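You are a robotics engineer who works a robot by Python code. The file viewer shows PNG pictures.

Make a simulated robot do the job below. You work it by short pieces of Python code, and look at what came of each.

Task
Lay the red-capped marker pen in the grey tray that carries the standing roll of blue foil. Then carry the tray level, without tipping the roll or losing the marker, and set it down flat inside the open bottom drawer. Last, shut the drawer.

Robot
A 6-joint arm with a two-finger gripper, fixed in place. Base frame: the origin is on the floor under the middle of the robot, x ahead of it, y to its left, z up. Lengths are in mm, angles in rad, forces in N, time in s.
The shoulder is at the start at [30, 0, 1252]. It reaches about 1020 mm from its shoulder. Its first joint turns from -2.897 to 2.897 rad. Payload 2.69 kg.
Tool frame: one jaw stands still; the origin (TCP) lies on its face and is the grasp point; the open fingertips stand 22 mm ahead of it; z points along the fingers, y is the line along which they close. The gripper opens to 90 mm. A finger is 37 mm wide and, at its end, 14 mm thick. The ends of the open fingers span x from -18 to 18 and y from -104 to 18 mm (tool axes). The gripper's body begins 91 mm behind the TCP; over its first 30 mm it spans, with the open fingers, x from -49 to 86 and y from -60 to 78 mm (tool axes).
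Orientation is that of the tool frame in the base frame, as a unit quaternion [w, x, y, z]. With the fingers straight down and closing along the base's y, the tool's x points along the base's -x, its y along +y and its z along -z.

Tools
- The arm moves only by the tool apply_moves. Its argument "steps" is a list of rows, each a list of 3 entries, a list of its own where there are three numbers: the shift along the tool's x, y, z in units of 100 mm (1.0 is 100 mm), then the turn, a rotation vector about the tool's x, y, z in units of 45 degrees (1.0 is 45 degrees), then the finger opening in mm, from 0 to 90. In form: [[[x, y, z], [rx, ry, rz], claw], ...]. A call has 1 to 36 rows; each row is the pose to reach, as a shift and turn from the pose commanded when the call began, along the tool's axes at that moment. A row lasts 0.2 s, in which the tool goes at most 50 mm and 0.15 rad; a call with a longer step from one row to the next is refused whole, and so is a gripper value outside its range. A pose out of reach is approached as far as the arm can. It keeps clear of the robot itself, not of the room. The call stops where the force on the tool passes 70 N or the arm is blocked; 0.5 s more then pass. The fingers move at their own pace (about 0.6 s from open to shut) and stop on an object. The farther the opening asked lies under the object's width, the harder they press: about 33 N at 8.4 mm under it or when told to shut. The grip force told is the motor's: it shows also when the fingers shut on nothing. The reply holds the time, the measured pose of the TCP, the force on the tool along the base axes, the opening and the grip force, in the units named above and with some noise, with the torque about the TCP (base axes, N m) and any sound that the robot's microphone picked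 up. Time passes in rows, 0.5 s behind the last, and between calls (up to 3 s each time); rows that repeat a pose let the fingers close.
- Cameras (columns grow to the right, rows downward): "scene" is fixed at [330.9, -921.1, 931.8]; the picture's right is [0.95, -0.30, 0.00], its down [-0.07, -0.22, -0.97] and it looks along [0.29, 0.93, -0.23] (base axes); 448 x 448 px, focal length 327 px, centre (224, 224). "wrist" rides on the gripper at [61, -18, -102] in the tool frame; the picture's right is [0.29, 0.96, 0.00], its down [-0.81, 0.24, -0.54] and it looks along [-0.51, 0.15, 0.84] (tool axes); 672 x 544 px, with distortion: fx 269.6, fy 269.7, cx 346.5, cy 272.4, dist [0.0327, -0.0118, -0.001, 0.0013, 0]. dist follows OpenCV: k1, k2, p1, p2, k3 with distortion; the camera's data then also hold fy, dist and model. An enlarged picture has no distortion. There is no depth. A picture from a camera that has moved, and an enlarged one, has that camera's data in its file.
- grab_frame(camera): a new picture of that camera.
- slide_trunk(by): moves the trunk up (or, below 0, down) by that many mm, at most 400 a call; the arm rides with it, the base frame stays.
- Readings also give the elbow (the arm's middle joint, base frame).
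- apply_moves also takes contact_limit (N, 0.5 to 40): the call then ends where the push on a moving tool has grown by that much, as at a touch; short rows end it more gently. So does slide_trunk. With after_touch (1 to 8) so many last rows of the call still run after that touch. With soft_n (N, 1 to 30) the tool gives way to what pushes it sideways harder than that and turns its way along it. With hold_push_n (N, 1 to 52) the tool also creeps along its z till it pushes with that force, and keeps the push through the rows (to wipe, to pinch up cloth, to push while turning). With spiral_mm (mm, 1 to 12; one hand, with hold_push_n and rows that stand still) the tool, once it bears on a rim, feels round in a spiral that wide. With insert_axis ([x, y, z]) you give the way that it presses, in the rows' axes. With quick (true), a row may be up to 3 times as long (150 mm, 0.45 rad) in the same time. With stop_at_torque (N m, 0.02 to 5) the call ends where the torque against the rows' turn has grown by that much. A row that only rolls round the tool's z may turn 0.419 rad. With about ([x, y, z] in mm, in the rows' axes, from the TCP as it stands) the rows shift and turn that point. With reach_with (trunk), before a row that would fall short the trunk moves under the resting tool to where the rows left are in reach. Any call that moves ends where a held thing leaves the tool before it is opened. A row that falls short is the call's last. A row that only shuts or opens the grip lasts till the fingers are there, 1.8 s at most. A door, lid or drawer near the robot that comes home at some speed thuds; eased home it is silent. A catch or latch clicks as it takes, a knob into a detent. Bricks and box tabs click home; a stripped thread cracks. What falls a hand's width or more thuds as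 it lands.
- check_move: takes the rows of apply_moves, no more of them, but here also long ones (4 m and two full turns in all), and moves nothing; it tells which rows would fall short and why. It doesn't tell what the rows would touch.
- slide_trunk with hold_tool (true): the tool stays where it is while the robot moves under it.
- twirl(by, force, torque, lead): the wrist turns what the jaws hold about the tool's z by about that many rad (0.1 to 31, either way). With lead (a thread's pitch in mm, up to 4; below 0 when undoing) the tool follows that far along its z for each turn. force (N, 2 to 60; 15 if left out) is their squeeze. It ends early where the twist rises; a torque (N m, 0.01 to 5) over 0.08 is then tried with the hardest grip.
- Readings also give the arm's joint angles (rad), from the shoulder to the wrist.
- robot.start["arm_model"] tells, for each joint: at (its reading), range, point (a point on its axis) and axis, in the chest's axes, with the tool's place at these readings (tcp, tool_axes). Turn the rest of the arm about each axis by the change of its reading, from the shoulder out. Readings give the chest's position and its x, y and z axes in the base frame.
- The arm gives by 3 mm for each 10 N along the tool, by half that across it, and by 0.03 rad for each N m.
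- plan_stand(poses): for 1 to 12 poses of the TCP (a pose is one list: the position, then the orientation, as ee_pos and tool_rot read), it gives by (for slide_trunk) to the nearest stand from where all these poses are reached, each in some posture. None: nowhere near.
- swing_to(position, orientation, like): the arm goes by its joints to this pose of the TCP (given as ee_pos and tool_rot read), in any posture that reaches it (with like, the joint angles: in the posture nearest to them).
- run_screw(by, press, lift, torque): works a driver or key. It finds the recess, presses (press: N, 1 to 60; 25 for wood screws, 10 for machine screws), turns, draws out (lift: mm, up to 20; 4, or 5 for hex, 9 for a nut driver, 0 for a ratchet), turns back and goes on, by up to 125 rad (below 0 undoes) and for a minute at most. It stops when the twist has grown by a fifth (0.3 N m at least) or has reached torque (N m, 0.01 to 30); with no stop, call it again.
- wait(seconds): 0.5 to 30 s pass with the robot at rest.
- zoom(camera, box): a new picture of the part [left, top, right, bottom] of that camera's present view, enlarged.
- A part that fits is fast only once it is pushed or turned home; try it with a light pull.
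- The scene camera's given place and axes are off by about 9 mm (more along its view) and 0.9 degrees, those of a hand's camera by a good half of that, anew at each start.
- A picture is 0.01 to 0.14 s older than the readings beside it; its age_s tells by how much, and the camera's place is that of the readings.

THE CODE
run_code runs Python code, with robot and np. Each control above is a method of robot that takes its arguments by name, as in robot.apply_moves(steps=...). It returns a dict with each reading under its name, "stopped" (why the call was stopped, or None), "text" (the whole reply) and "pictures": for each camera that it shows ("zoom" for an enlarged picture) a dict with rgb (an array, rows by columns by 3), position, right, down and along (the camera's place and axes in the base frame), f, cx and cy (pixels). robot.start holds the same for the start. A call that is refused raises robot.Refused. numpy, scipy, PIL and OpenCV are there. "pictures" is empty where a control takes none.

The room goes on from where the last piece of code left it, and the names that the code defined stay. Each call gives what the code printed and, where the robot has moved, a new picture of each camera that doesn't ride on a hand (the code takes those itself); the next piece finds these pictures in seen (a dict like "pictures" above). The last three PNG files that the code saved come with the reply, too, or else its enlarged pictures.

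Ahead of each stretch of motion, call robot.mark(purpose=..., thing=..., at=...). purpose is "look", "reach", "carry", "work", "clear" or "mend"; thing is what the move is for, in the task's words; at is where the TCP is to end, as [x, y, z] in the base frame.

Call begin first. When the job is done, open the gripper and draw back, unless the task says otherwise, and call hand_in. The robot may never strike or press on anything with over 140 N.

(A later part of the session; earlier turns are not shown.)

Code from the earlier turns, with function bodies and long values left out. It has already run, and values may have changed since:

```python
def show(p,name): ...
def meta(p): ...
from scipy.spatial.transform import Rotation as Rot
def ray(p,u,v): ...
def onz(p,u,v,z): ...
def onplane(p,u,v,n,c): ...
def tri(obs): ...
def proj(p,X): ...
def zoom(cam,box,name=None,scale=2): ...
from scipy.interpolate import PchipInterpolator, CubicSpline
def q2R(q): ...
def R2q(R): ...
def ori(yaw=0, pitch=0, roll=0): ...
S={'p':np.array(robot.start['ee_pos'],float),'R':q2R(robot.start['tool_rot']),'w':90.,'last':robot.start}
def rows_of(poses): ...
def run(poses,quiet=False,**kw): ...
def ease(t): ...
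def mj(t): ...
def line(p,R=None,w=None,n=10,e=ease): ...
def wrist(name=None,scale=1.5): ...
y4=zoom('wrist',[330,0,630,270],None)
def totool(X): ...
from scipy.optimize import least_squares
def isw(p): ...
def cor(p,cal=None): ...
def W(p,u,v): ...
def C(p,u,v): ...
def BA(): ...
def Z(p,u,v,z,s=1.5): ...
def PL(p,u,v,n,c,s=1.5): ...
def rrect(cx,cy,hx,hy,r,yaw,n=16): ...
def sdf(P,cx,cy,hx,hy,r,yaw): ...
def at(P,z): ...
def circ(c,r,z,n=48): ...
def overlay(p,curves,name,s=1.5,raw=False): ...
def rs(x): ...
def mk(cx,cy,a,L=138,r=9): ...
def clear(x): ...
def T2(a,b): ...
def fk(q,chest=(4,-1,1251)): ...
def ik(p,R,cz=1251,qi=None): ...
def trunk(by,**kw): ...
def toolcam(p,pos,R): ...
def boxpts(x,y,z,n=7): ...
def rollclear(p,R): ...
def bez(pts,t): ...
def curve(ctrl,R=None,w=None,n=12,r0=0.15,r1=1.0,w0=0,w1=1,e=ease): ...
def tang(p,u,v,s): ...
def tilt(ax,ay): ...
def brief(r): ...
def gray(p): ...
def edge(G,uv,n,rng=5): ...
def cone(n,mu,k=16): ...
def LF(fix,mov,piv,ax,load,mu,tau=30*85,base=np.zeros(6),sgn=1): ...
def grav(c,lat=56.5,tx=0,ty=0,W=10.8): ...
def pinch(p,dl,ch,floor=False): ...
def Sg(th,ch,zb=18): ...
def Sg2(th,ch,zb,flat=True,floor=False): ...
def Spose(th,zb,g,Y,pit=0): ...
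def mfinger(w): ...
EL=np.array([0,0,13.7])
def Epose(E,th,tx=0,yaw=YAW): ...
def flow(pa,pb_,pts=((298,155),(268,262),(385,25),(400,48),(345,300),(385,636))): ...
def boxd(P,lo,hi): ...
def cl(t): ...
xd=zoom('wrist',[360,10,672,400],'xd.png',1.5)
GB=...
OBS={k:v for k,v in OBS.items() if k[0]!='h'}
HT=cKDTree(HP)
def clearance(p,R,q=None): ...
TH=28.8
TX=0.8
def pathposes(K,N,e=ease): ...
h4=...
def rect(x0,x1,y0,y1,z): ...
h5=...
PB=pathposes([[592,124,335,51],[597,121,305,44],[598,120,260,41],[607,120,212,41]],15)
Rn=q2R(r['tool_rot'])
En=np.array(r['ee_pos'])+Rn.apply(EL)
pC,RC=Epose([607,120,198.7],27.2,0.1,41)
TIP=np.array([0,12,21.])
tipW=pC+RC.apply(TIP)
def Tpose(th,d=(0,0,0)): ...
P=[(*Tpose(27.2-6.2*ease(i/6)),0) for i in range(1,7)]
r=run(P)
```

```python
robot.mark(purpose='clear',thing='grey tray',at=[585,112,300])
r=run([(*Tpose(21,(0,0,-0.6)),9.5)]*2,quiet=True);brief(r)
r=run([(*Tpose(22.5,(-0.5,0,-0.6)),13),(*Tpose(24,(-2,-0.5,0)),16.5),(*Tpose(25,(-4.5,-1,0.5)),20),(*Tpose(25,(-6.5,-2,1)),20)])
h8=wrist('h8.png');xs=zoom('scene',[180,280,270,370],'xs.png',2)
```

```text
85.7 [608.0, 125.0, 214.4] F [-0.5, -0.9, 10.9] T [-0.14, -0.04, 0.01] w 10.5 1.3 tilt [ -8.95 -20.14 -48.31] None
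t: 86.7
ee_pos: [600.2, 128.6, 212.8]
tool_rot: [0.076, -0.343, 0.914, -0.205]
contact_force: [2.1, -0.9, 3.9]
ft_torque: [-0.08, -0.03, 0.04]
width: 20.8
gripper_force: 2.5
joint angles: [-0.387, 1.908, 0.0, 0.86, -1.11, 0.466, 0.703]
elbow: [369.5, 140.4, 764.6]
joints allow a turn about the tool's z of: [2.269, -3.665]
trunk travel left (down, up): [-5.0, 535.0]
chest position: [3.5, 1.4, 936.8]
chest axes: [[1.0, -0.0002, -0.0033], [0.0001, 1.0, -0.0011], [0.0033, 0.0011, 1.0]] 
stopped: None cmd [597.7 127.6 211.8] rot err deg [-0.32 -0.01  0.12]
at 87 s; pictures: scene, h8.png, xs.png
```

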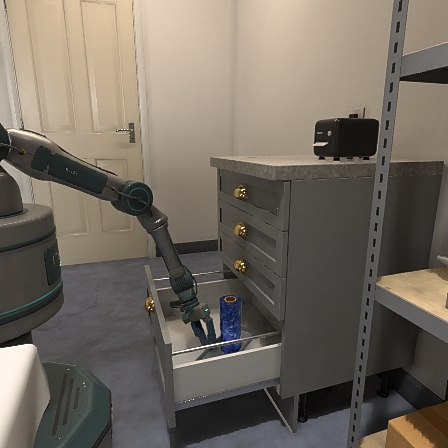

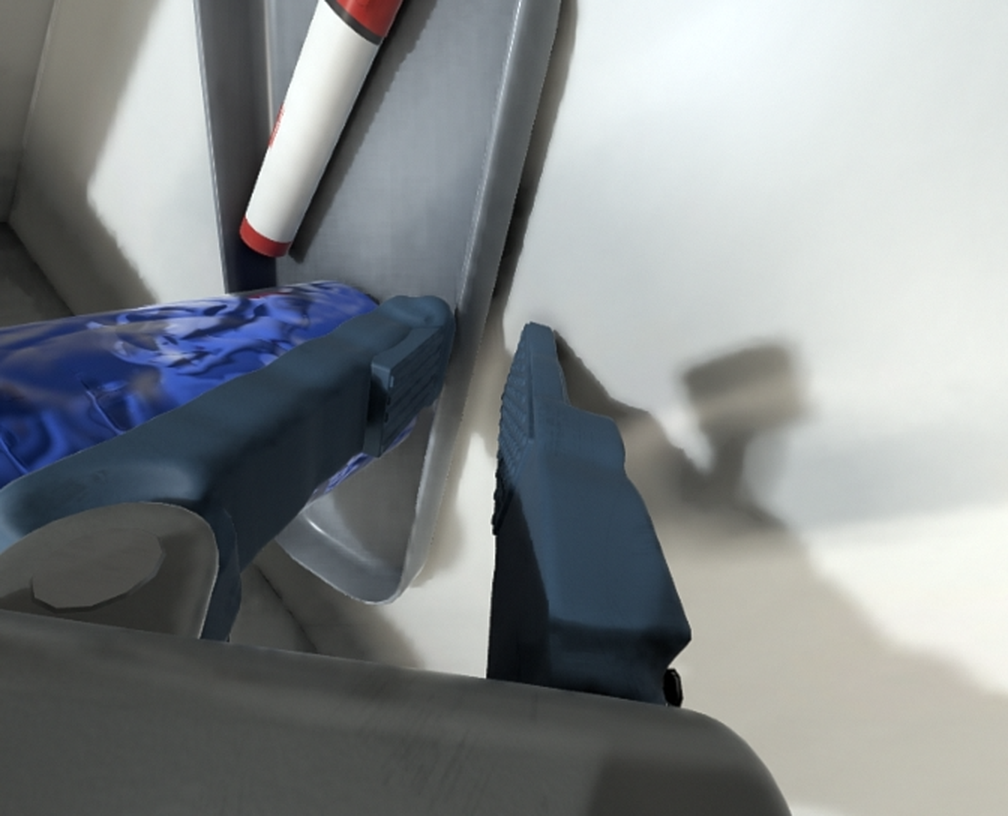

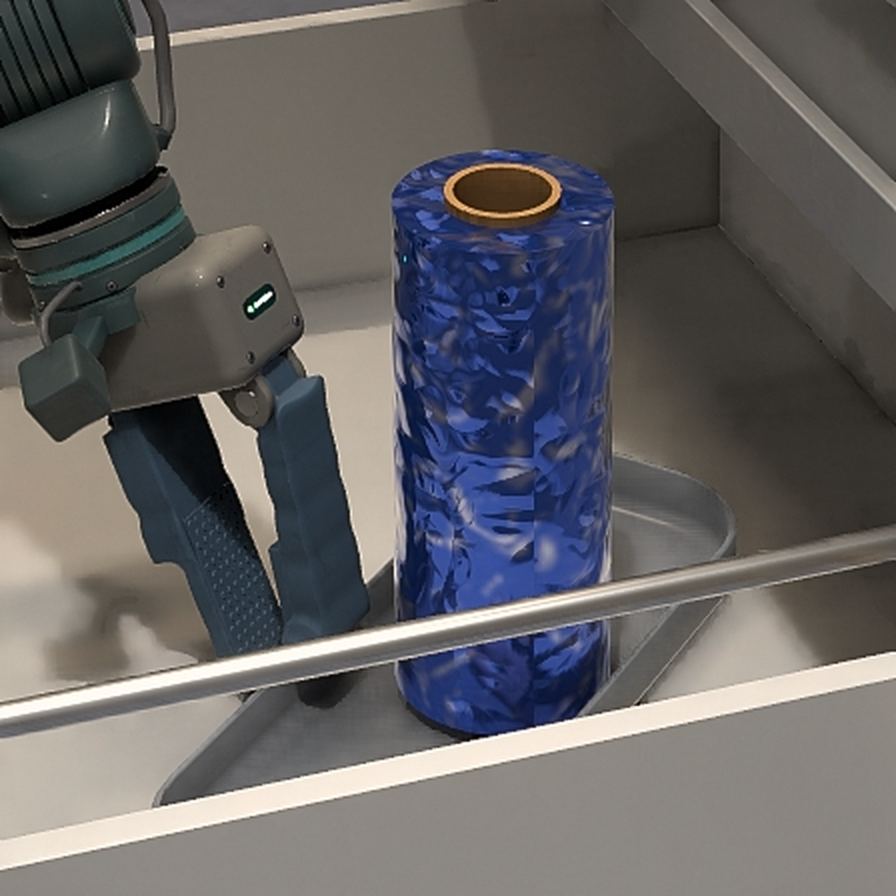

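```python
print('roll top',PL(xs,502,190,[0,0,1],390,2))
TT=[tang(h8,280,285,1.5),tang(h8,2,327,1.5),tang(h8,320,497,1.5),tang(h8,405,440,1.5),tang(xs,614,220,2),tang(xs,392,220,2)]
s=least_squares(lambda x:[abs(n@x[:2]-c)-40 for n,c in TT],[682,92]);print('roll',s.x,np.round(s.fun,1));RL=s.x
d=np.array([.33,.94,0]);print('top z',PL(xs,502,190,d,d[:2]@RL,2))
OB2=dict(OBS);OB2['roll']=((RL[0]-36,RL[1]-36,186),(RL[0]+36,RL[1]+36,392))
def clear2(p,R,q,w,shift=0,skip=()):
    G=R.apply(np.vstack([GB,mfinger(w)]))+p;seg=np.linspace(fk(q,(3,0,936))[2][4],p+R.apply([0,0,-238]),15);out={}
    for k,b in OB2.items():
        if k in skip: continue
        b=np.array(b,float)+([shift,0,0] if k in('panel','boxfront','sideR','sideL','roll') else 0)
        out[k]=min(boxd(G,*b).min(),(boxd(seg,*b)-55).min())
    out['handles']=HT.query(G)[0].min();return out
TIPS=np.array([[x,y,z] for x in(-18.5,18.5) for y,z in((0,22),(9,21))])
for Y in(30,270,300):
  for yw,pt,rl in[(30,25,25),(20,28,20),(10,30,18),(0,32,15),(0,32,0),(20,28,30),(0,30,25)]:
    R=ori(yw,pt,rl);T_=R.apply(TIPS);k=T_[:,0].argmax();off=T_[k];mv=R.apply(mfinger(20))[:,0].max()-off[0]
    pa=np.array([405,Y,385])-off;pb_=np.array([750,Y,385])-off
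    qa,ea=ik(pa,R,936,[-.6,1.4,0,2,-2.4,.8,1.7]);qb,eb=ik(pb_,R,936,[-.4,1.5,0,1.3,-2,.5,1.7])
    c=clear2(pb_,R,qb,20,330,('panel','boxfront'))
    print(Y,yw,pt,rl,'mv',round(mv),qa.round(2),round(ea),qb.round(2),round(eb),sorted((round(v),k_) for k_,v in c.items())[:2])
```

```text
roll top [682.91074653  85.77846428 390.        ]
roll [685.92726518  92.76129123] [-0.2 -0.5 -0.7 -0.1 -0.4 -0. ]
top z [685.41161936  92.94231583 386.17179388]
30 30 25 25 mv 13 [-0.24  1.52  0.    2.24 -2.86  1.19  2.58] 2 [-0.09  1.48  0.    1.34 -2.56  0.31  2.  ] 0 [(-2, 'fronts'), (40, 'handles')]
30 20 28 20 mv 8 [-0.25  1.51  0.    2.24 -2.86  1.17  2.77] 1 [-0.1   1.48  0.    1.33 -2.51  0.3   2.13] 0 [(4, 'fronts'), (34, 'handles')]
30 10 30 18 mv 2 [-0.31  1.51  0.    2.23 -2.77  1.13  2.94] 0 [-0.12  1.49  0.    1.32 -2.3   0.33  2.12] 0 [(8, 'fronts'), (26, 'handles')]
30 0 32 15 mv -3 [-0.33  1.49  0.    2.19 -2.68  1.04  3.  ] 24 [-0.15  1.5   0.    1.3  -2.13  0.35  2.15] 0 [(13, 'fronts'), (20, 'handles')]
30 0 32 0 mv -3 [-0.19  1.45  0.    2.2  -2.86  1.    3.  ] 72 [-0.07  1.48  0.    1.33 -2.86  0.22  2.93] 8 [(19, 'fronts'), (33, 'handles')]
30 20 28 30 mv 7 [-0.4   1.55  0.    2.2  -2.62  1.19  2.72] 0 [-0.16  1.51  0.    1.32 -2.27  0.46  1.89] 0 [(1, 'fronts'), (30, 'handles')]
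30 0 30 25 mv -3 [-0.49  1.5   0.    2.16 -2.41  0.99  2.95] 0 [-0.21  1.54  0.    1.22 -1.75  0.49  1.75] 0 [(7, 'handles'), (8, 'fronts')]
270 30 25 25 mv 13 [-0.93  1.4   0.    1.96 -2.25  0.72  2.62] 0 [-0.48  1.58  0.    1.02 -1.45  0.37  1.2 ] 0 [(-2, 'fronts'), (34, 'handles')]
270 20 28 20 mv 8 [-0.93  1.4   0.    1.96 -2.23  0.7   2.79] 0 [-0.48  1.59  0.    1.   -1.37  0.38  1.31] 0 [(4, 'fronts'), (35, 'handles')]
270 10 30 18 mv 2 [-0.96  1.4   0.    1.92 -2.09  0.67  2.84] 0 [-0.5   1.61  0.    0.95 -1.26  0.45  1.38] 0 [(8, 'fronts'), (39, 'handles')]
270 0 32 15 mv -3 [-0.98  1.41  0.    1.88 -1.96  0.65  2.91] 0 [-0.52  1.64  0.    0.89 -1.17  0.51  1.47] 0 [(13, 'fronts'), (44, 'handles')]
270 0 32 0 mv -3 [-0.92  1.37  0.    1.87 -2.08  0.57  3.  ] 56 [-0.45  1.56  0.    1.06 -1.54  0.23  1.93] 0 [(19, 'fronts'), (33, 'handles')]
270 20 28 30 mv 7 [-1.01  1.44  0.    1.87 -1.91  0.74  2.49] 0 [-0.54  1.65  0.    0.92 -1.37  0.56  1.26] 0 [(1, 'fronts'), (44, 'handles')]
270 0 30 25 mv -3 [-1.01  1.43  0.    1.77 -1.57  0.66  2.48] 0 [-0.56  1.75  0.    0.65 -1.    0.75  1.2 ] 0 [(8, 'fronts'), (51, 'handles')]
300 30 25 25 mv 13 [-0.98  1.4   0.    1.9  -2.14  0.68  2.55] 0 [-0.52  1.62  0.    0.93 -1.29  0.41  1.07] 0 [(-2, 'fronts'), (56, 'handles')]
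300 20 28 20 mv 8 [-0.98  1.4   0.    1.9  -2.13  0.66  2.71] 0 [-0.52  1.62  0.    0.92 -1.22  0.41  1.19] 0 [(4, 'fronts'), (60, 'handles')]
300 10 30 18 mv 2 [-1.    1.4   0.    1.85 -1.97  0.64  2.75] 0 [-0.54  1.65  0.    0.85 -1.13  0.49  1.27] 0 [(8, 'fronts'), (66, 'handles')]
300 0 32 15 mv -3 [-1.02  1.4   0.    1.81 -1.84  0.63  2.8 ] 0 [-0.56  1.68  0.    0.77 -1.05  0.57  1.37] 0 [(13, 'fronts'), (70, 'handles')]
300 0 32 0 mv -3 [-0.96  1.37  0.    1.83 -2.04  0.56  3.  ] 46 [-0.49  1.59  0.    0.98 -1.32  0.26  1.74] 0 [(19, 'fronts'), (54, 'handles')]
300 20 28 30 mv 7 [-1.05  1.43  0.    1.8  -1.8   0.71  2.4 ] 0 [-0.57  1.69  0.    0.81 -1.25  0.6   1.15] 0 [(1, 'fronts'), (70, 'handles')]
300 0 30 25 mv -3 [-1.05  1.43  0.    1.7  -1.45  0.67  2.37] 0 [-0.6   1.85  0.    0.42 -0.89  0.85  1.08] 0 [(8, 'fronts'), (65, 'carcL')]
at 87 s; pictures: none, as the robot has not moved
```

```python
RP=ori(6,36,19);T_=RP.apply(np.vstack([TIPS,mfinger(10)]));off=T_[T_[:,0].argmax()];print(off,T_[:4].round(0))
pS=np.array([405,262,386])-off;pE=np.array([750,262,386])-off
qb,eb=ik(pE,RP,936,[-.5,1.6,0,1,-1.2,.5,1.3]);print(qb.round(2),eb,sorted((round(v),k_) for k_,v in clear2(pE,RP,qb,10,330,('panel','boxfront')).items())[:3])
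K=np.array([list(S['p'])+[41,0,25],[597,127,265,41,0,25],[584,145,400,36,4,24],[505,205,492,22,18,22],[400,250,492,10,31,20],[pS[0]-8,pS[1],440,6,35,19],list(pS)+[6,36,19]],float)
s_=np.r_[0,np.cumsum(np.linalg.norm(np.diff(K[:,:3],axis=0),axis=1))];f=CubicSpline(s_/s_[-1],K,bc_type='natural');N=22
P=[(k[:3],ori(*k[3:]),20 if i<8 else 12.5) for i,k in enumerate(f([ease(i/N) for i in range(1,N+1)]))]
q=np.array(S['last']['joint angles']);mn=99
for k,(p,R,w) in enumerate(P):
    q,e=ik(p,R,936,q);c=clear2(p,R,q,w,0,('roll',));G=R.apply(np.vstack([GB,mfinger(w)]))+p;G=G[G[:,2]<395];rc=(np.linalg.norm(G[:,:2]-RL,axis=1)-40).min() if len(G) else 99;mn=min(mn,min(c.values()))
    print(k,p.round(0),q.round(2),round(e,1),sorted((round(v),k_) for k_,v in c.items())[:1],round(rc))
t=robot.check_move(steps=rows_of(P+[(pS+(pE-pS)*i/8,RP,12.5) for i in range(1,9)]+[(pE+[15,0,0],RP,12.5)]))['text'];print(t,mn)
if t.startswith('every') and mn>14:
    robot.mark(purpose='reach',thing='bottom drawer',at=[float(v) for v in pS.round(0)])
    r=run(P)
    h9=wrist('h9.png');xs=zoom('scene',[90,210,310,430],'xs.png',2)
```

```text
[27.9809047   0.67414724 -6.54709844] [[ 28.   1.  -7.]
 [ 26.   9.  -9.]
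 [ -1.  -9. -27.]
 [ -3.  -1. -29.]]
[-0.52  1.62  0.    0.99 -1.54  0.5   1.71] 3.9113661863786367e-13 [(12, 'fronts'), (42, 'handles'), (108, 'carcL')]
0 [598. 128. 215.] [-0.39  1.91  0.    0.88 -1.12  0.46  0.71] 0.0 [(28, 'boxfront')] 9
1 [598. 127. 225.] [-0.39  1.87  0.    0.93 -1.15  0.45  0.75] 0.0 [(32, 'boxfront')] 9
2 [597. 127. 240.] [-0.39  1.82  0.    1.   -1.19  0.44  0.79] 0.0 [(34, 'boxfront')] 10
3 [597. 127. 260.] [-0.39  1.76  0.    1.08 -1.24  0.44  0.85] 0.0 [(37, 'panel')] 10
4 [597. 127. 284.] [-0.39  1.69  0.    1.17 -1.28  0.43  0.9 ] 0.0 [(37, 'panel')] 10
5 [596. 129. 313.] [-0.39  1.61  0.    1.27 -1.32  0.42  0.94] 0.0 [(40, 'panel')] 11
6 [595. 132. 344.] [-0.39  1.53  0.    1.36 -1.35  0.41  1.  ] 0.0 [(48, 'panel')] 14
7 [590. 138. 377.] [-0.4   1.45  0.    1.46 -1.39  0.4   1.08] 0.0 [(66, 'panel')] 21
8 [581. 148. 409.] [-0.42  1.36  0.    1.56 -1.46  0.39  1.21] 0.0 [(83, 'panel')] 64
9 [565. 163. 439.] [-0.46  1.28  0.    1.67 -1.58  0.39  1.41] 0.0 [(98, 'panel')] 99
10 [544. 180. 465.] [-0.51  1.21  0.    1.78 -1.73  0.4   1.68] 0.0 [(92, 'panel')] 99
11 [516. 199. 486.] [-0.57  1.15  0.    1.89 -1.88  0.44  1.97] 0.0 [(76, 'panel')] 99
12 [484. 216. 500.] [-0.66  1.12  0.    1.99 -2.    0.5   2.24] 0.0 [(64, 'panel')] 99
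13 [450. 231. 506.] [-0.75  1.11  0.    2.06 -2.05  0.58  2.46] 0.0 [(60, 'panel')] 99
14 [418. 243. 502.] [-0.84  1.13  0.    2.1  -2.06  0.65  2.63] 0.0 [(56, 'panel')] 99
15 [393. 253. 486.] [-0.92  1.19  0.    2.1  -2.05  0.7   2.76] 0.0 [(50, 'panel')] 99
16 [376. 258. 463.] [-0.98  1.26  0.    2.07 -2.03  0.73  2.85] 0.0 [(40, 'panel')] 99
17 [369. 261. 440.] [-1.01  1.32  0.    2.02 -2.02  0.75  2.89] 0.0 [(27, 'panel')] 99
18 [370. 262. 420.] [-1.01  1.37  0.    1.98 -2.03  0.76  2.91] 0.0 [(21, 'panel')] 317
19 [373. 262. 405.] [-1.01  1.41  0.    1.94 -2.04  0.77  2.91] 0.0 [(18, 'panel')] 306
20 [376. 261. 396.] [-1.    1.44  0.    1.92 -2.04  0.77  2.91] 0.0 [(15, 'panel')] 290
21 [377. 261. 393.] [-1.    1.44  0.    1.91 -2.05  0.77  2.91] 0.0 [(14, 'panel')] 288
every row is in reach 13.831903089192394
at 87 s; pictures: scene
```

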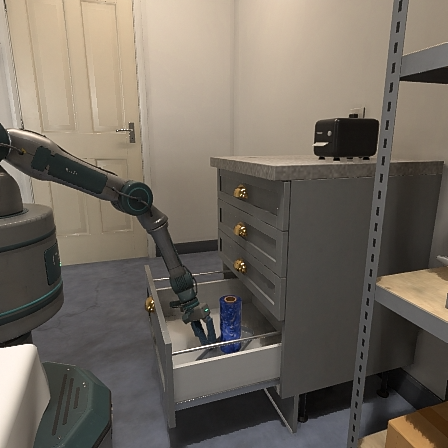

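```python
pS=pS-[0,0,7];pE=pE-[0,0,7];K[-1,:3]=pS
s_=np.r_[0,np.cumsum(np.linalg.norm(np.diff(K[:,:3],axis=0),axis=1))];f=CubicSpline(s_/s_[-1],K,bc_type='natural')
P=[(k[:3],ori(*k[3:]),20 if i<8 else 12.5) for i,k in enumerate(f([ease(i/N) for i in range(1,N+1)]))]
robot.mark(purpose='reach',thing='bottom drawer',at=[float(v) for v in pS.round(0)])
r=run(P)
h9=wrist('h9.png');xs=zoom('scene',[90,210,310,430],'xs.png',2);xt=zoom('scene',[185,285,265,365],'xt.png',2)
```

```text
t: 92.1
ee_pos: [377.6, 263.2, 385.2]
tool_rot: [0.315, -0.098, 0.934, -0.139]
contact_force: [-0.5, -0.9, -0.2]
ft_torque: [0.02, -0.02, 0.01]
width: 12.2
gripper_force: 0.2
joint angles: [-0.995, 1.459, 0.0, 1.894, -2.053, 0.782, 2.915]
elbow: [253.0, 340.8, 941.5]
joints allow a turn about the tool's z of: [0.0, -5.934]
trunk travel left (down, up): [-5.0, 535.0]
chest position: [2.9, 3.4, 935.5]
chest axes: [[1.0, 0.0, -0.0021], [0.0, 1.0, -0.0024], [0.0021, 0.0024, 1.0]] 
stopped: None cmd [377.  261.3 385.5] rot err deg [ 0.29 -0.27 -0.11]
at 92 s; pictures: scene, h9.png, xs.png, xt.png
```

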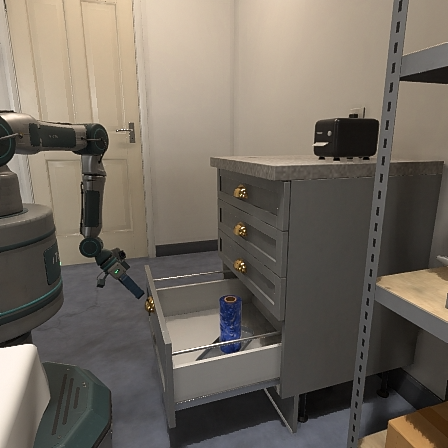

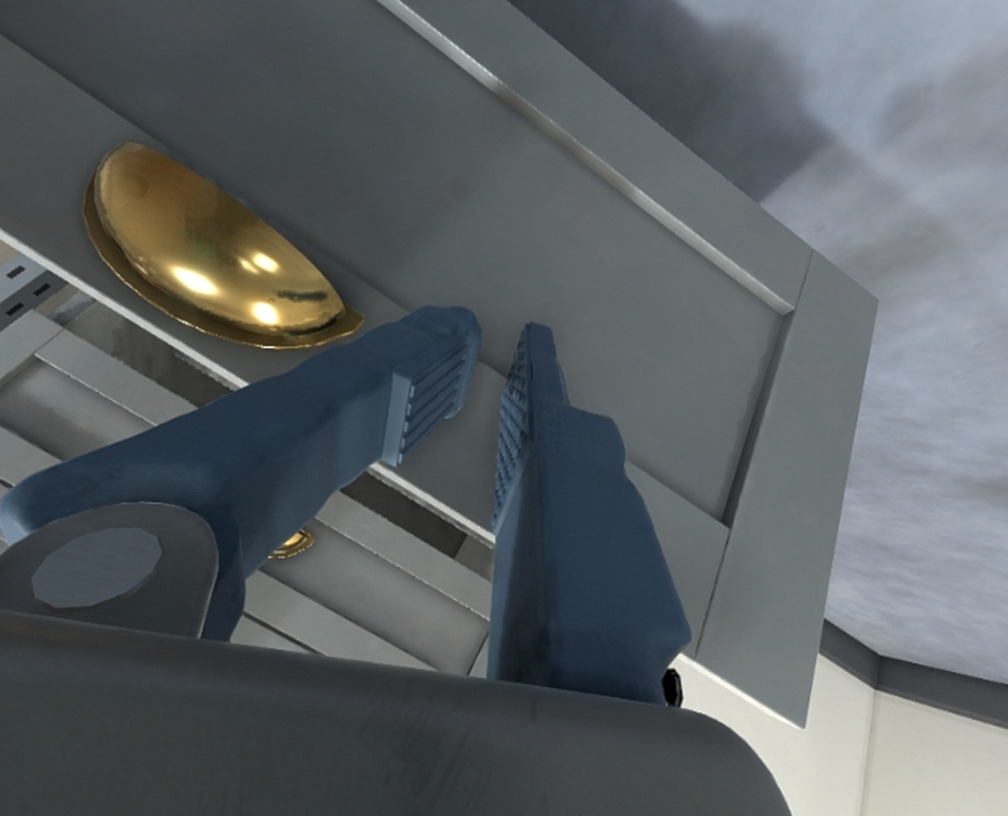

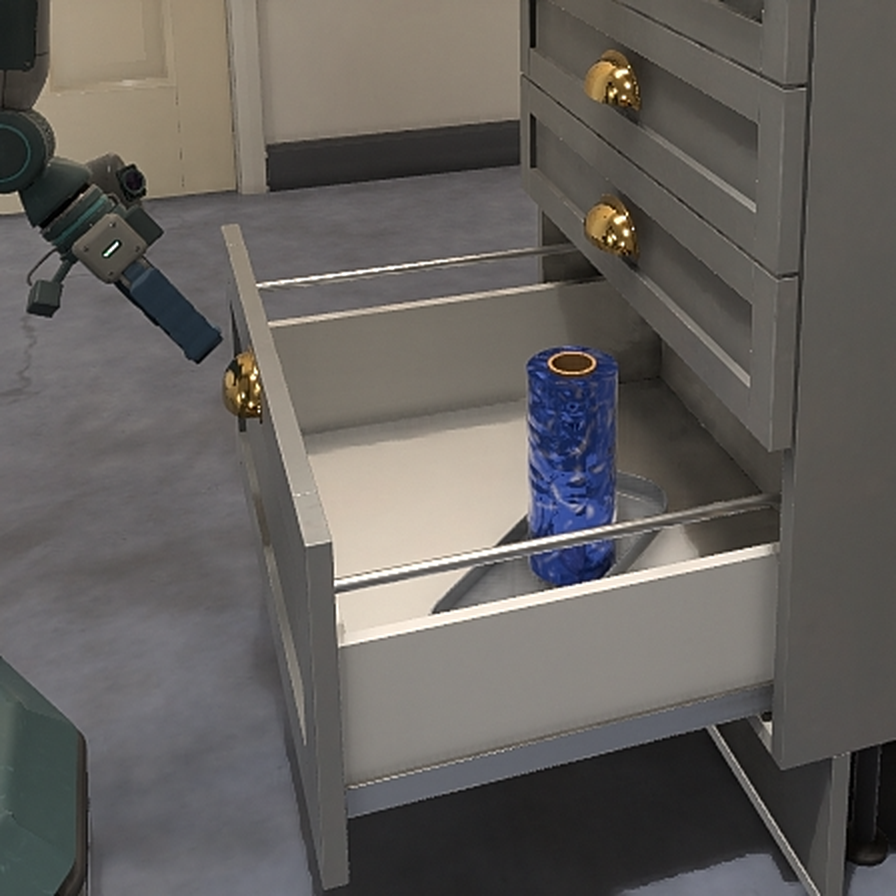

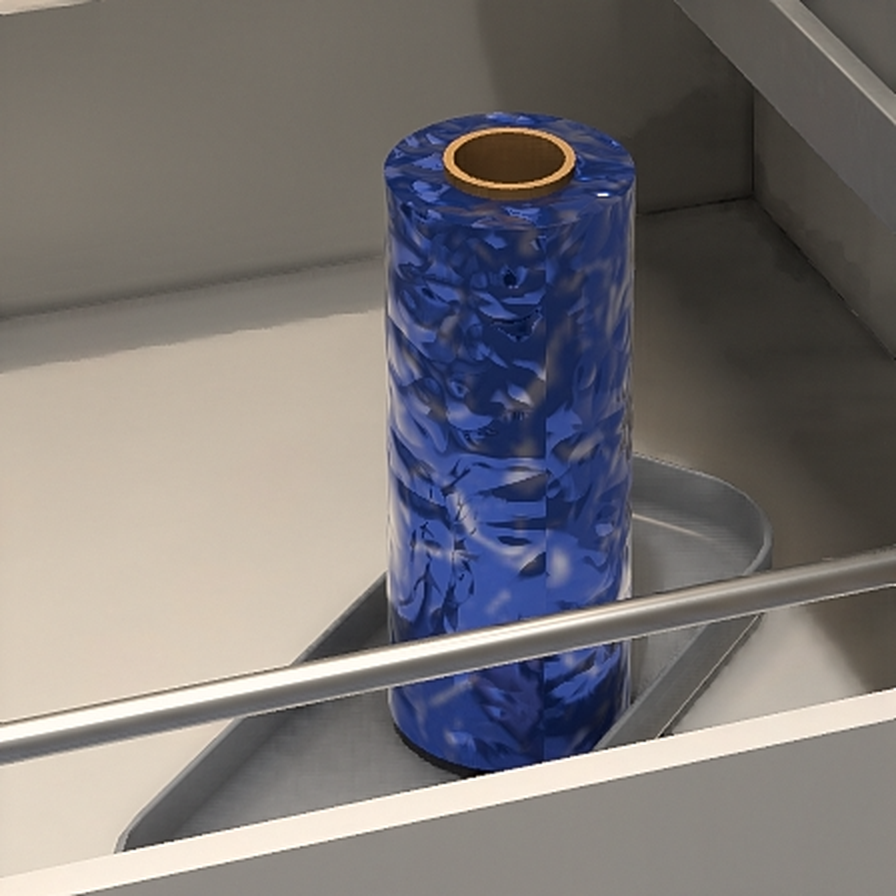

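```python
robot.mark(purpose='work',thing='bottom drawer',at=[float(v) for v in pE.round(0)])
P=line(pE-[22,0,0],RP,12.5,n=30)
r=run(P)
xs=zoom('scene',[170,210,370,410],'xs.png',2);ha=wrist('ha.png')
```

```text
t: 98.6
ee_pos: [702.2, 261.6, 385.3]
tool_rot: [0.313, -0.1, 0.934, -0.139]
contact_force: [-4.3, -1.0, -0.2]
ft_torque: [0.01, 0.05, -0.02]
width: 12.2
gripper_force: 0.0
joint angles: [-0.534, 1.593, 0.0, 1.086, -1.656, 0.506, 1.857]
elbow: [379.4, 207.6, 889.1]
joints allow a turn about the tool's z of: [1.047, -4.887]
trunk travel left (down, up): [-5.0, 535.0]
chest position: [4.5, 2.1, 936.4]
chest axes: [[1.0, 0.0001, -0.0035], [-0.0001, 1.0, -0.0018], [0.0035, 0.0018, 1.0]] 
stopped: None cmd [700.  261.3 385.5] rot err deg [ 0.2  -0.03  0.07]
at 99 s; pictures: scene, xs.png, ha.png
```

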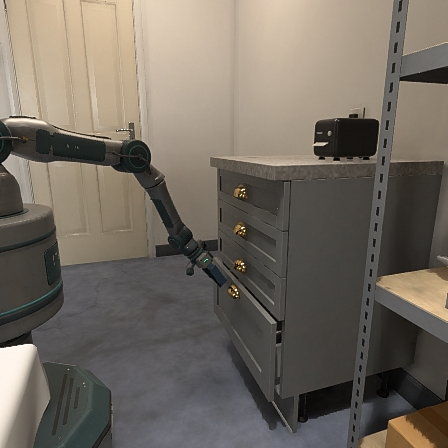

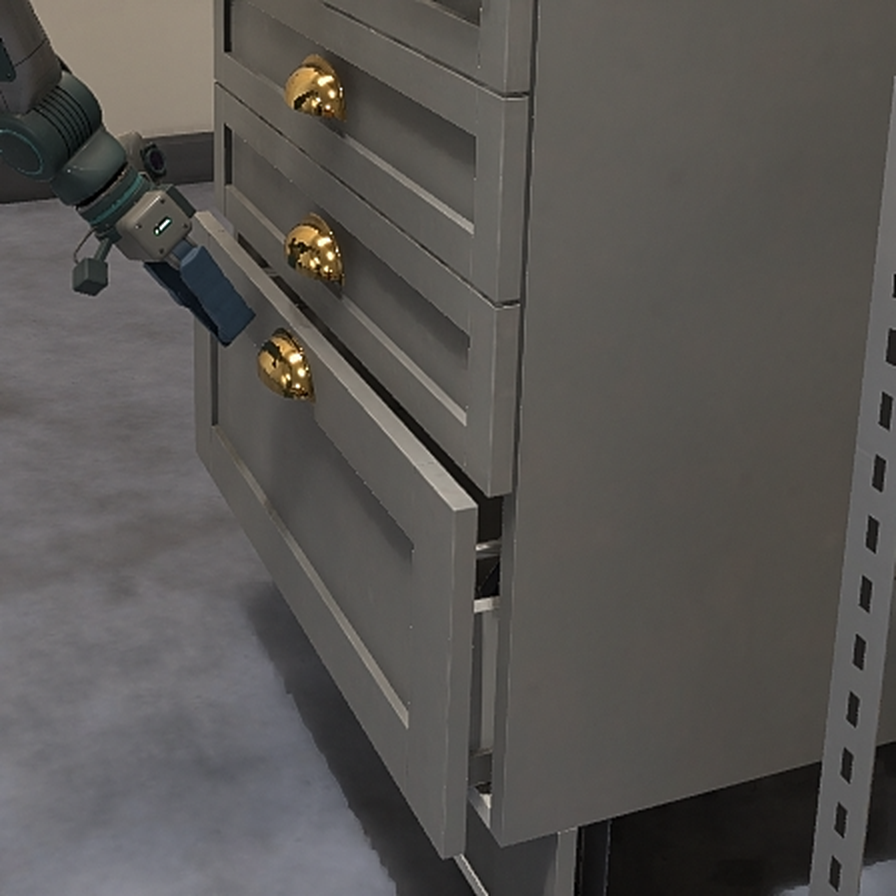

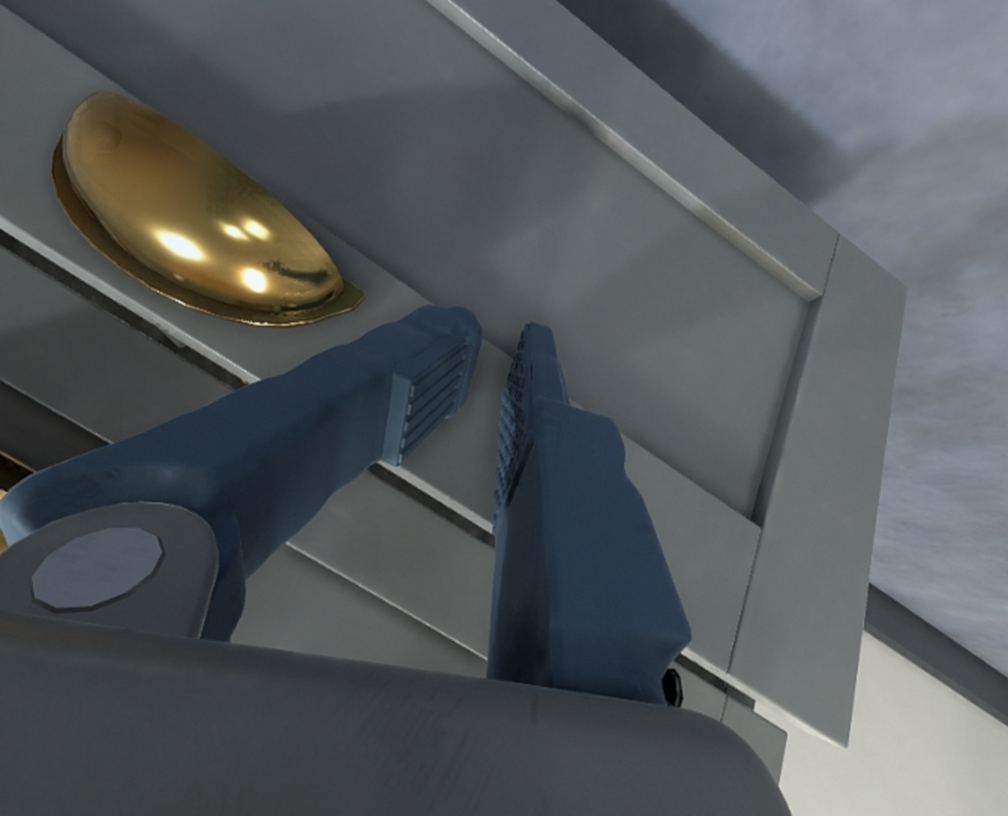

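```python
p0=S['p'].copy()
P=[(p0+[d,0,0],RP,12.5) for d in [2,6,10,14,17,19.5,21.5,23,24.5,26,27.5,29,30.5,32,33.5,35]]
r=run(P,contact_limit=10)
xs=zoom('scene',[200,250,350,420],'xs.png',2);ha=wrist('ha.png')
```

```text
t: 101.6
ee_pos: [724.3, 262.1, 385.1]
tool_rot: [0.313, -0.099, 0.934, -0.141]
contact_force: [-2.0, 1.0, 1.3]
ft_torque: [-0.01, 0.03, 0.04]
width: 12.2
gripper_force: 0.1
joint angles: [-0.513, 1.632, 0.0, 0.974, -1.545, 0.496, 1.709]
elbow: [382.4, 197.1, 871.8]
joints allow a turn about the tool's z of: [1.222, -4.712]
trunk travel left (down, up): [-5.0, 535.0]
chest position: [4.5, 2.1, 936.3]
chest axes: [[1.0, -0.0001, -0.0035], [0.0001, 1.0, -0.0018], [0.0035, 0.0018, 1.0]]
heard: click
stopped in row 13: the force on the tool changed by as much as was asked; the commanded pose now lies on the row's line, as far along as the tool got 
stopped: stopped in row 13: the force on the tool changed by as much as was asked; the commanded pose now lies on the row's line, as far along as the tool got cmd [724.3 262.1 385.1] rot err deg [0. 0. 0.]
at 102 s; pictures: scene, xs.png, ha.png
```

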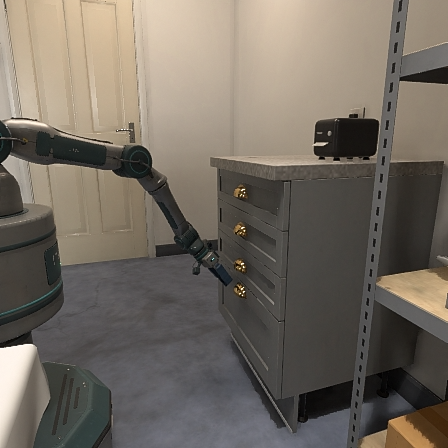

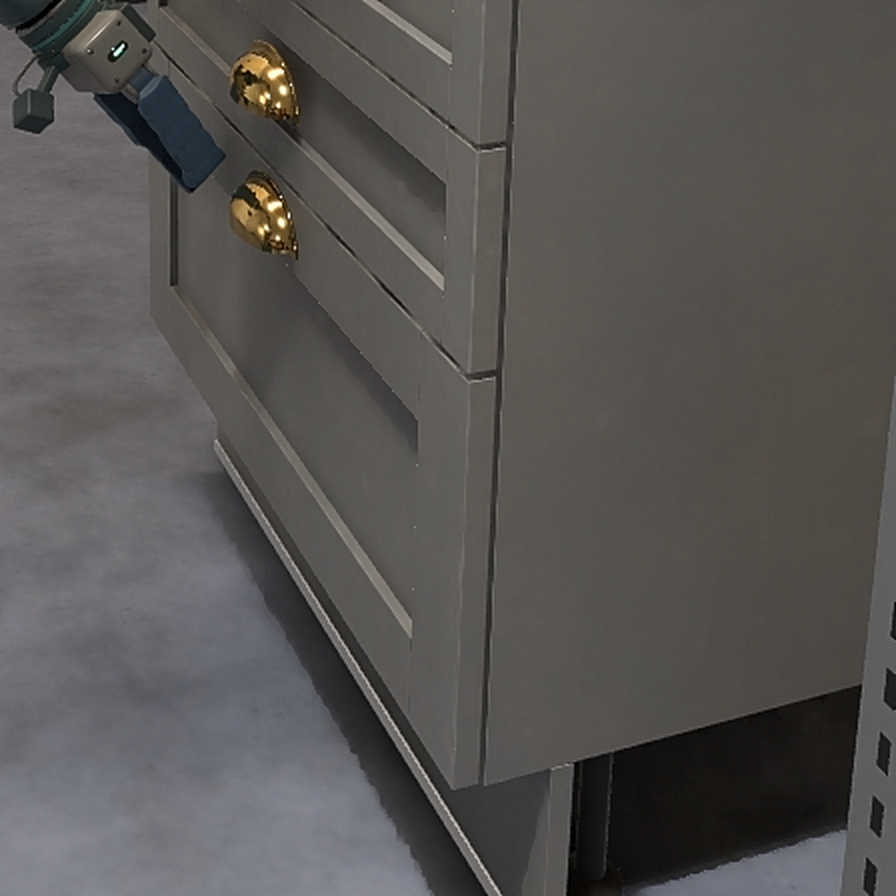

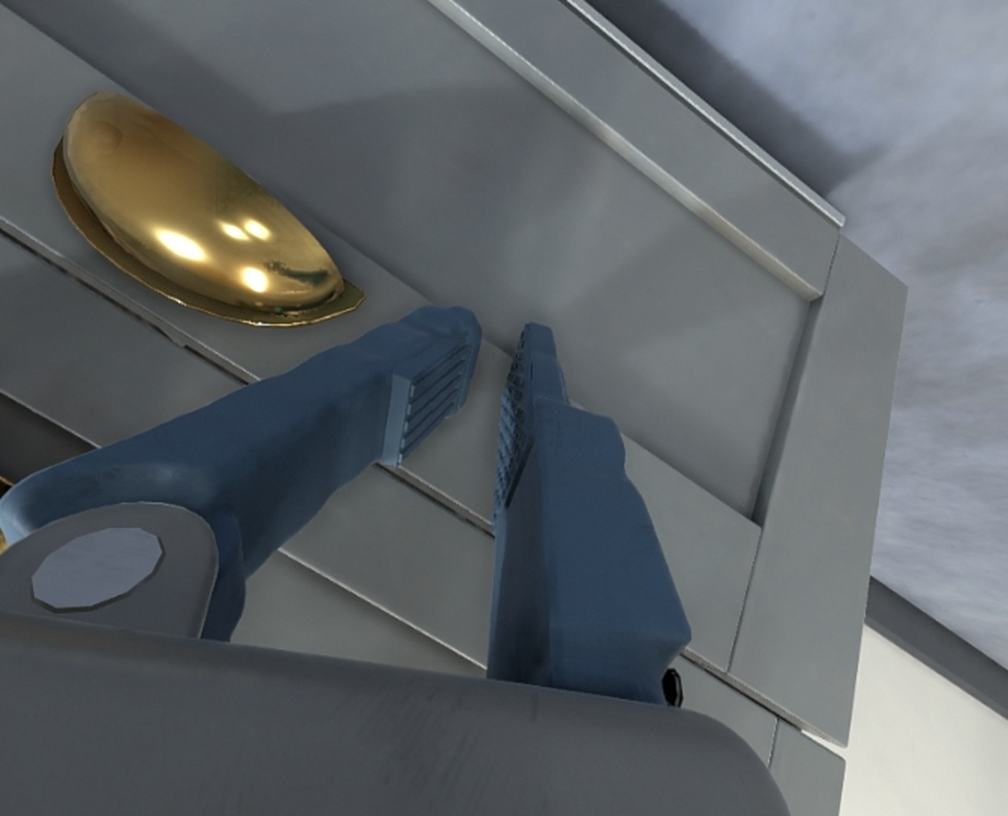

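```python
robot.mark(purpose='clear',thing='bottom drawer',at=[560,262,470])
P=curve([S['p']+[-90,0,10],[560,262,470]],RP,90,n=9,w0=.35,w1=.9)
r=run(P)
xs=zoom('scene',[200,250,350,420],'xs.png',2);xt=zoom('scene',[190,90,400,300],'xt.png',2);ha=wrist('ha.png')
```

```text
t: 103.7
ee_pos: [561.1, 261.4, 469.7]
tool_rot: [0.315, -0.102, 0.933, -0.139]
contact_force: [-0.2, 0.4, 0.8]
ft_torque: [0.04, -0.02, 0.02]
width: 90.1
gripper_force: 0.2
joint angles: [-0.675, 1.269, 0.0, 1.735, -2.012, 0.637, 2.429]
elbow: [343.1, 251.4, 1019.4]
joints allow a turn about the tool's z of: [0.524, -5.411]
trunk travel left (down, up): [-5.0, 535.0]
chest position: [2.3, 2.4, 934.8]
chest axes: [[1.0, 0.0, -0.0029], [0.0, 1.0, -0.002], [0.0029, 0.002, 1.0]] 
stopped: None cmd [560. 262. 470.] rot err deg [ 0.13 -0.24  0.33]
at 104 s; pictures: scene, xs.png, xt.png, ha.png
```

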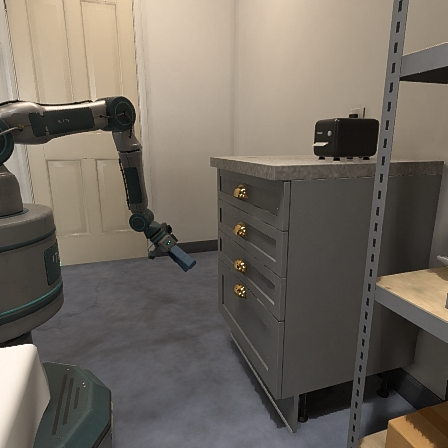

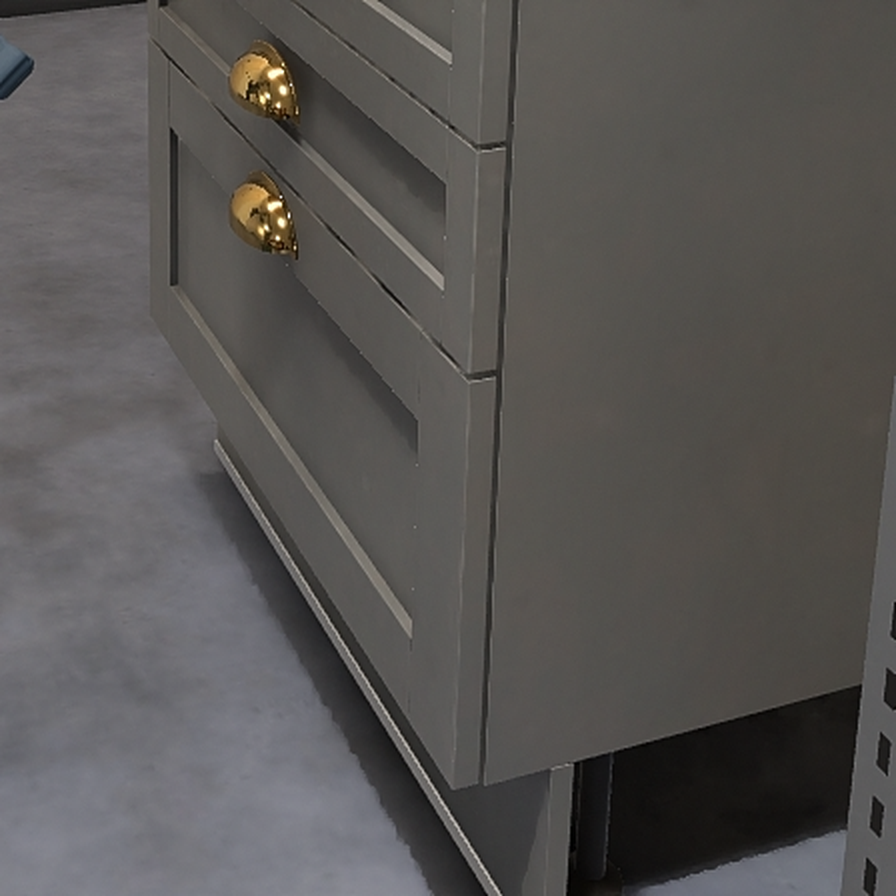

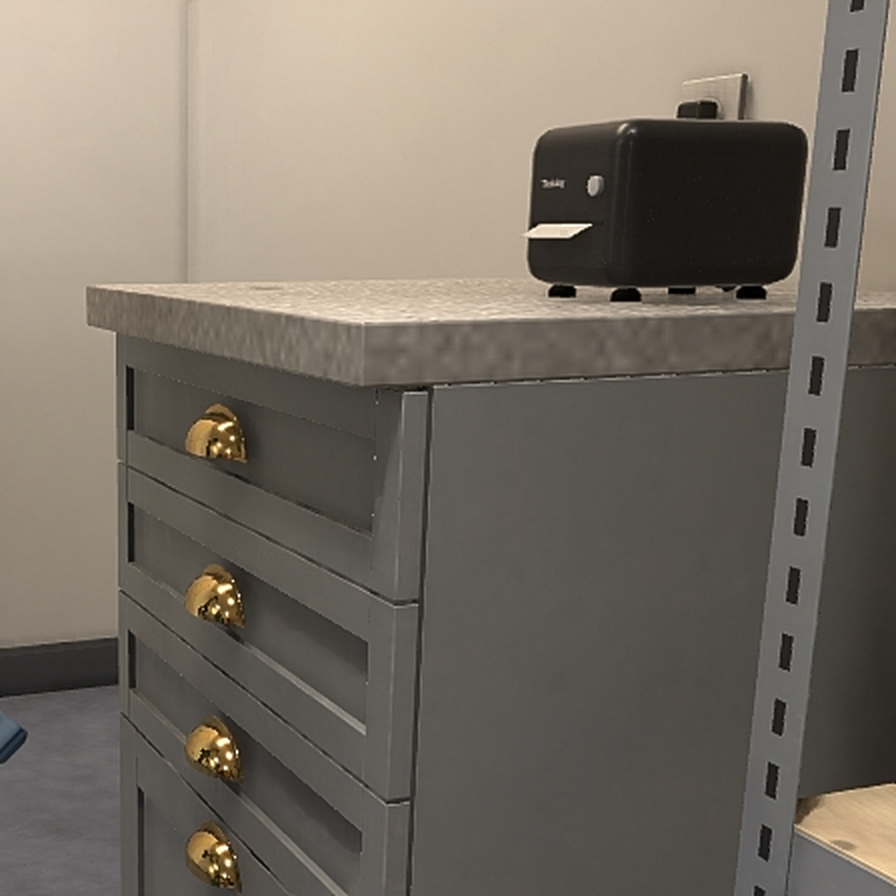

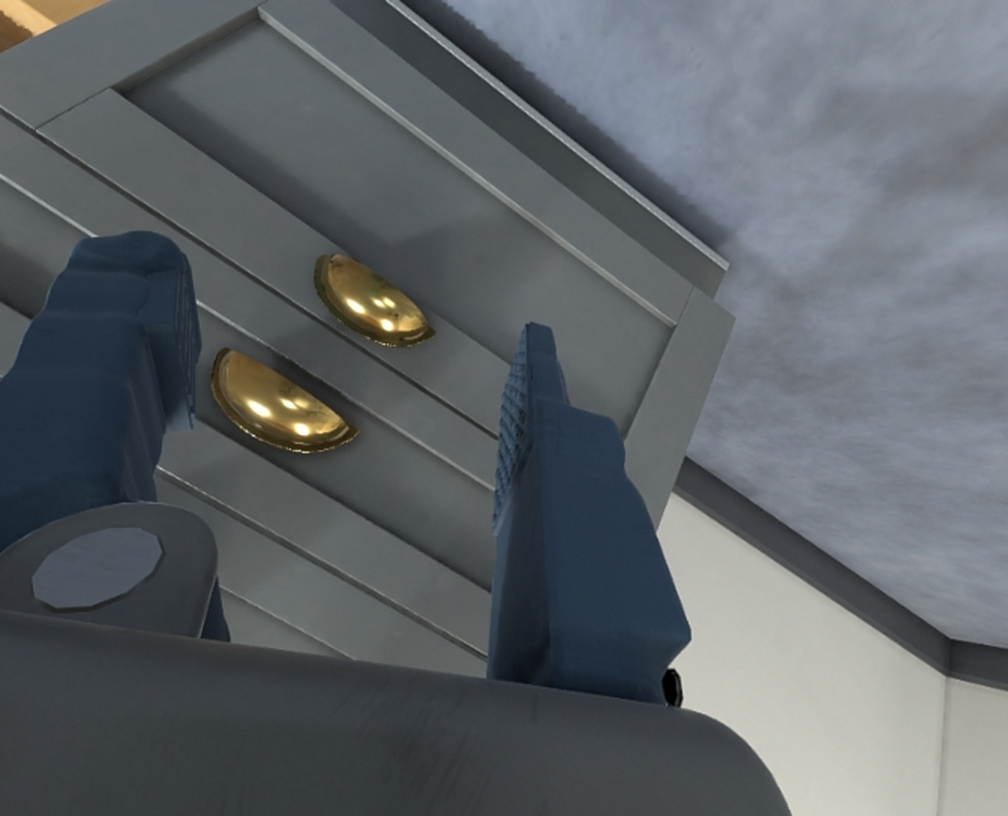

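Request:
hand_in()

```text
Handed in.
```

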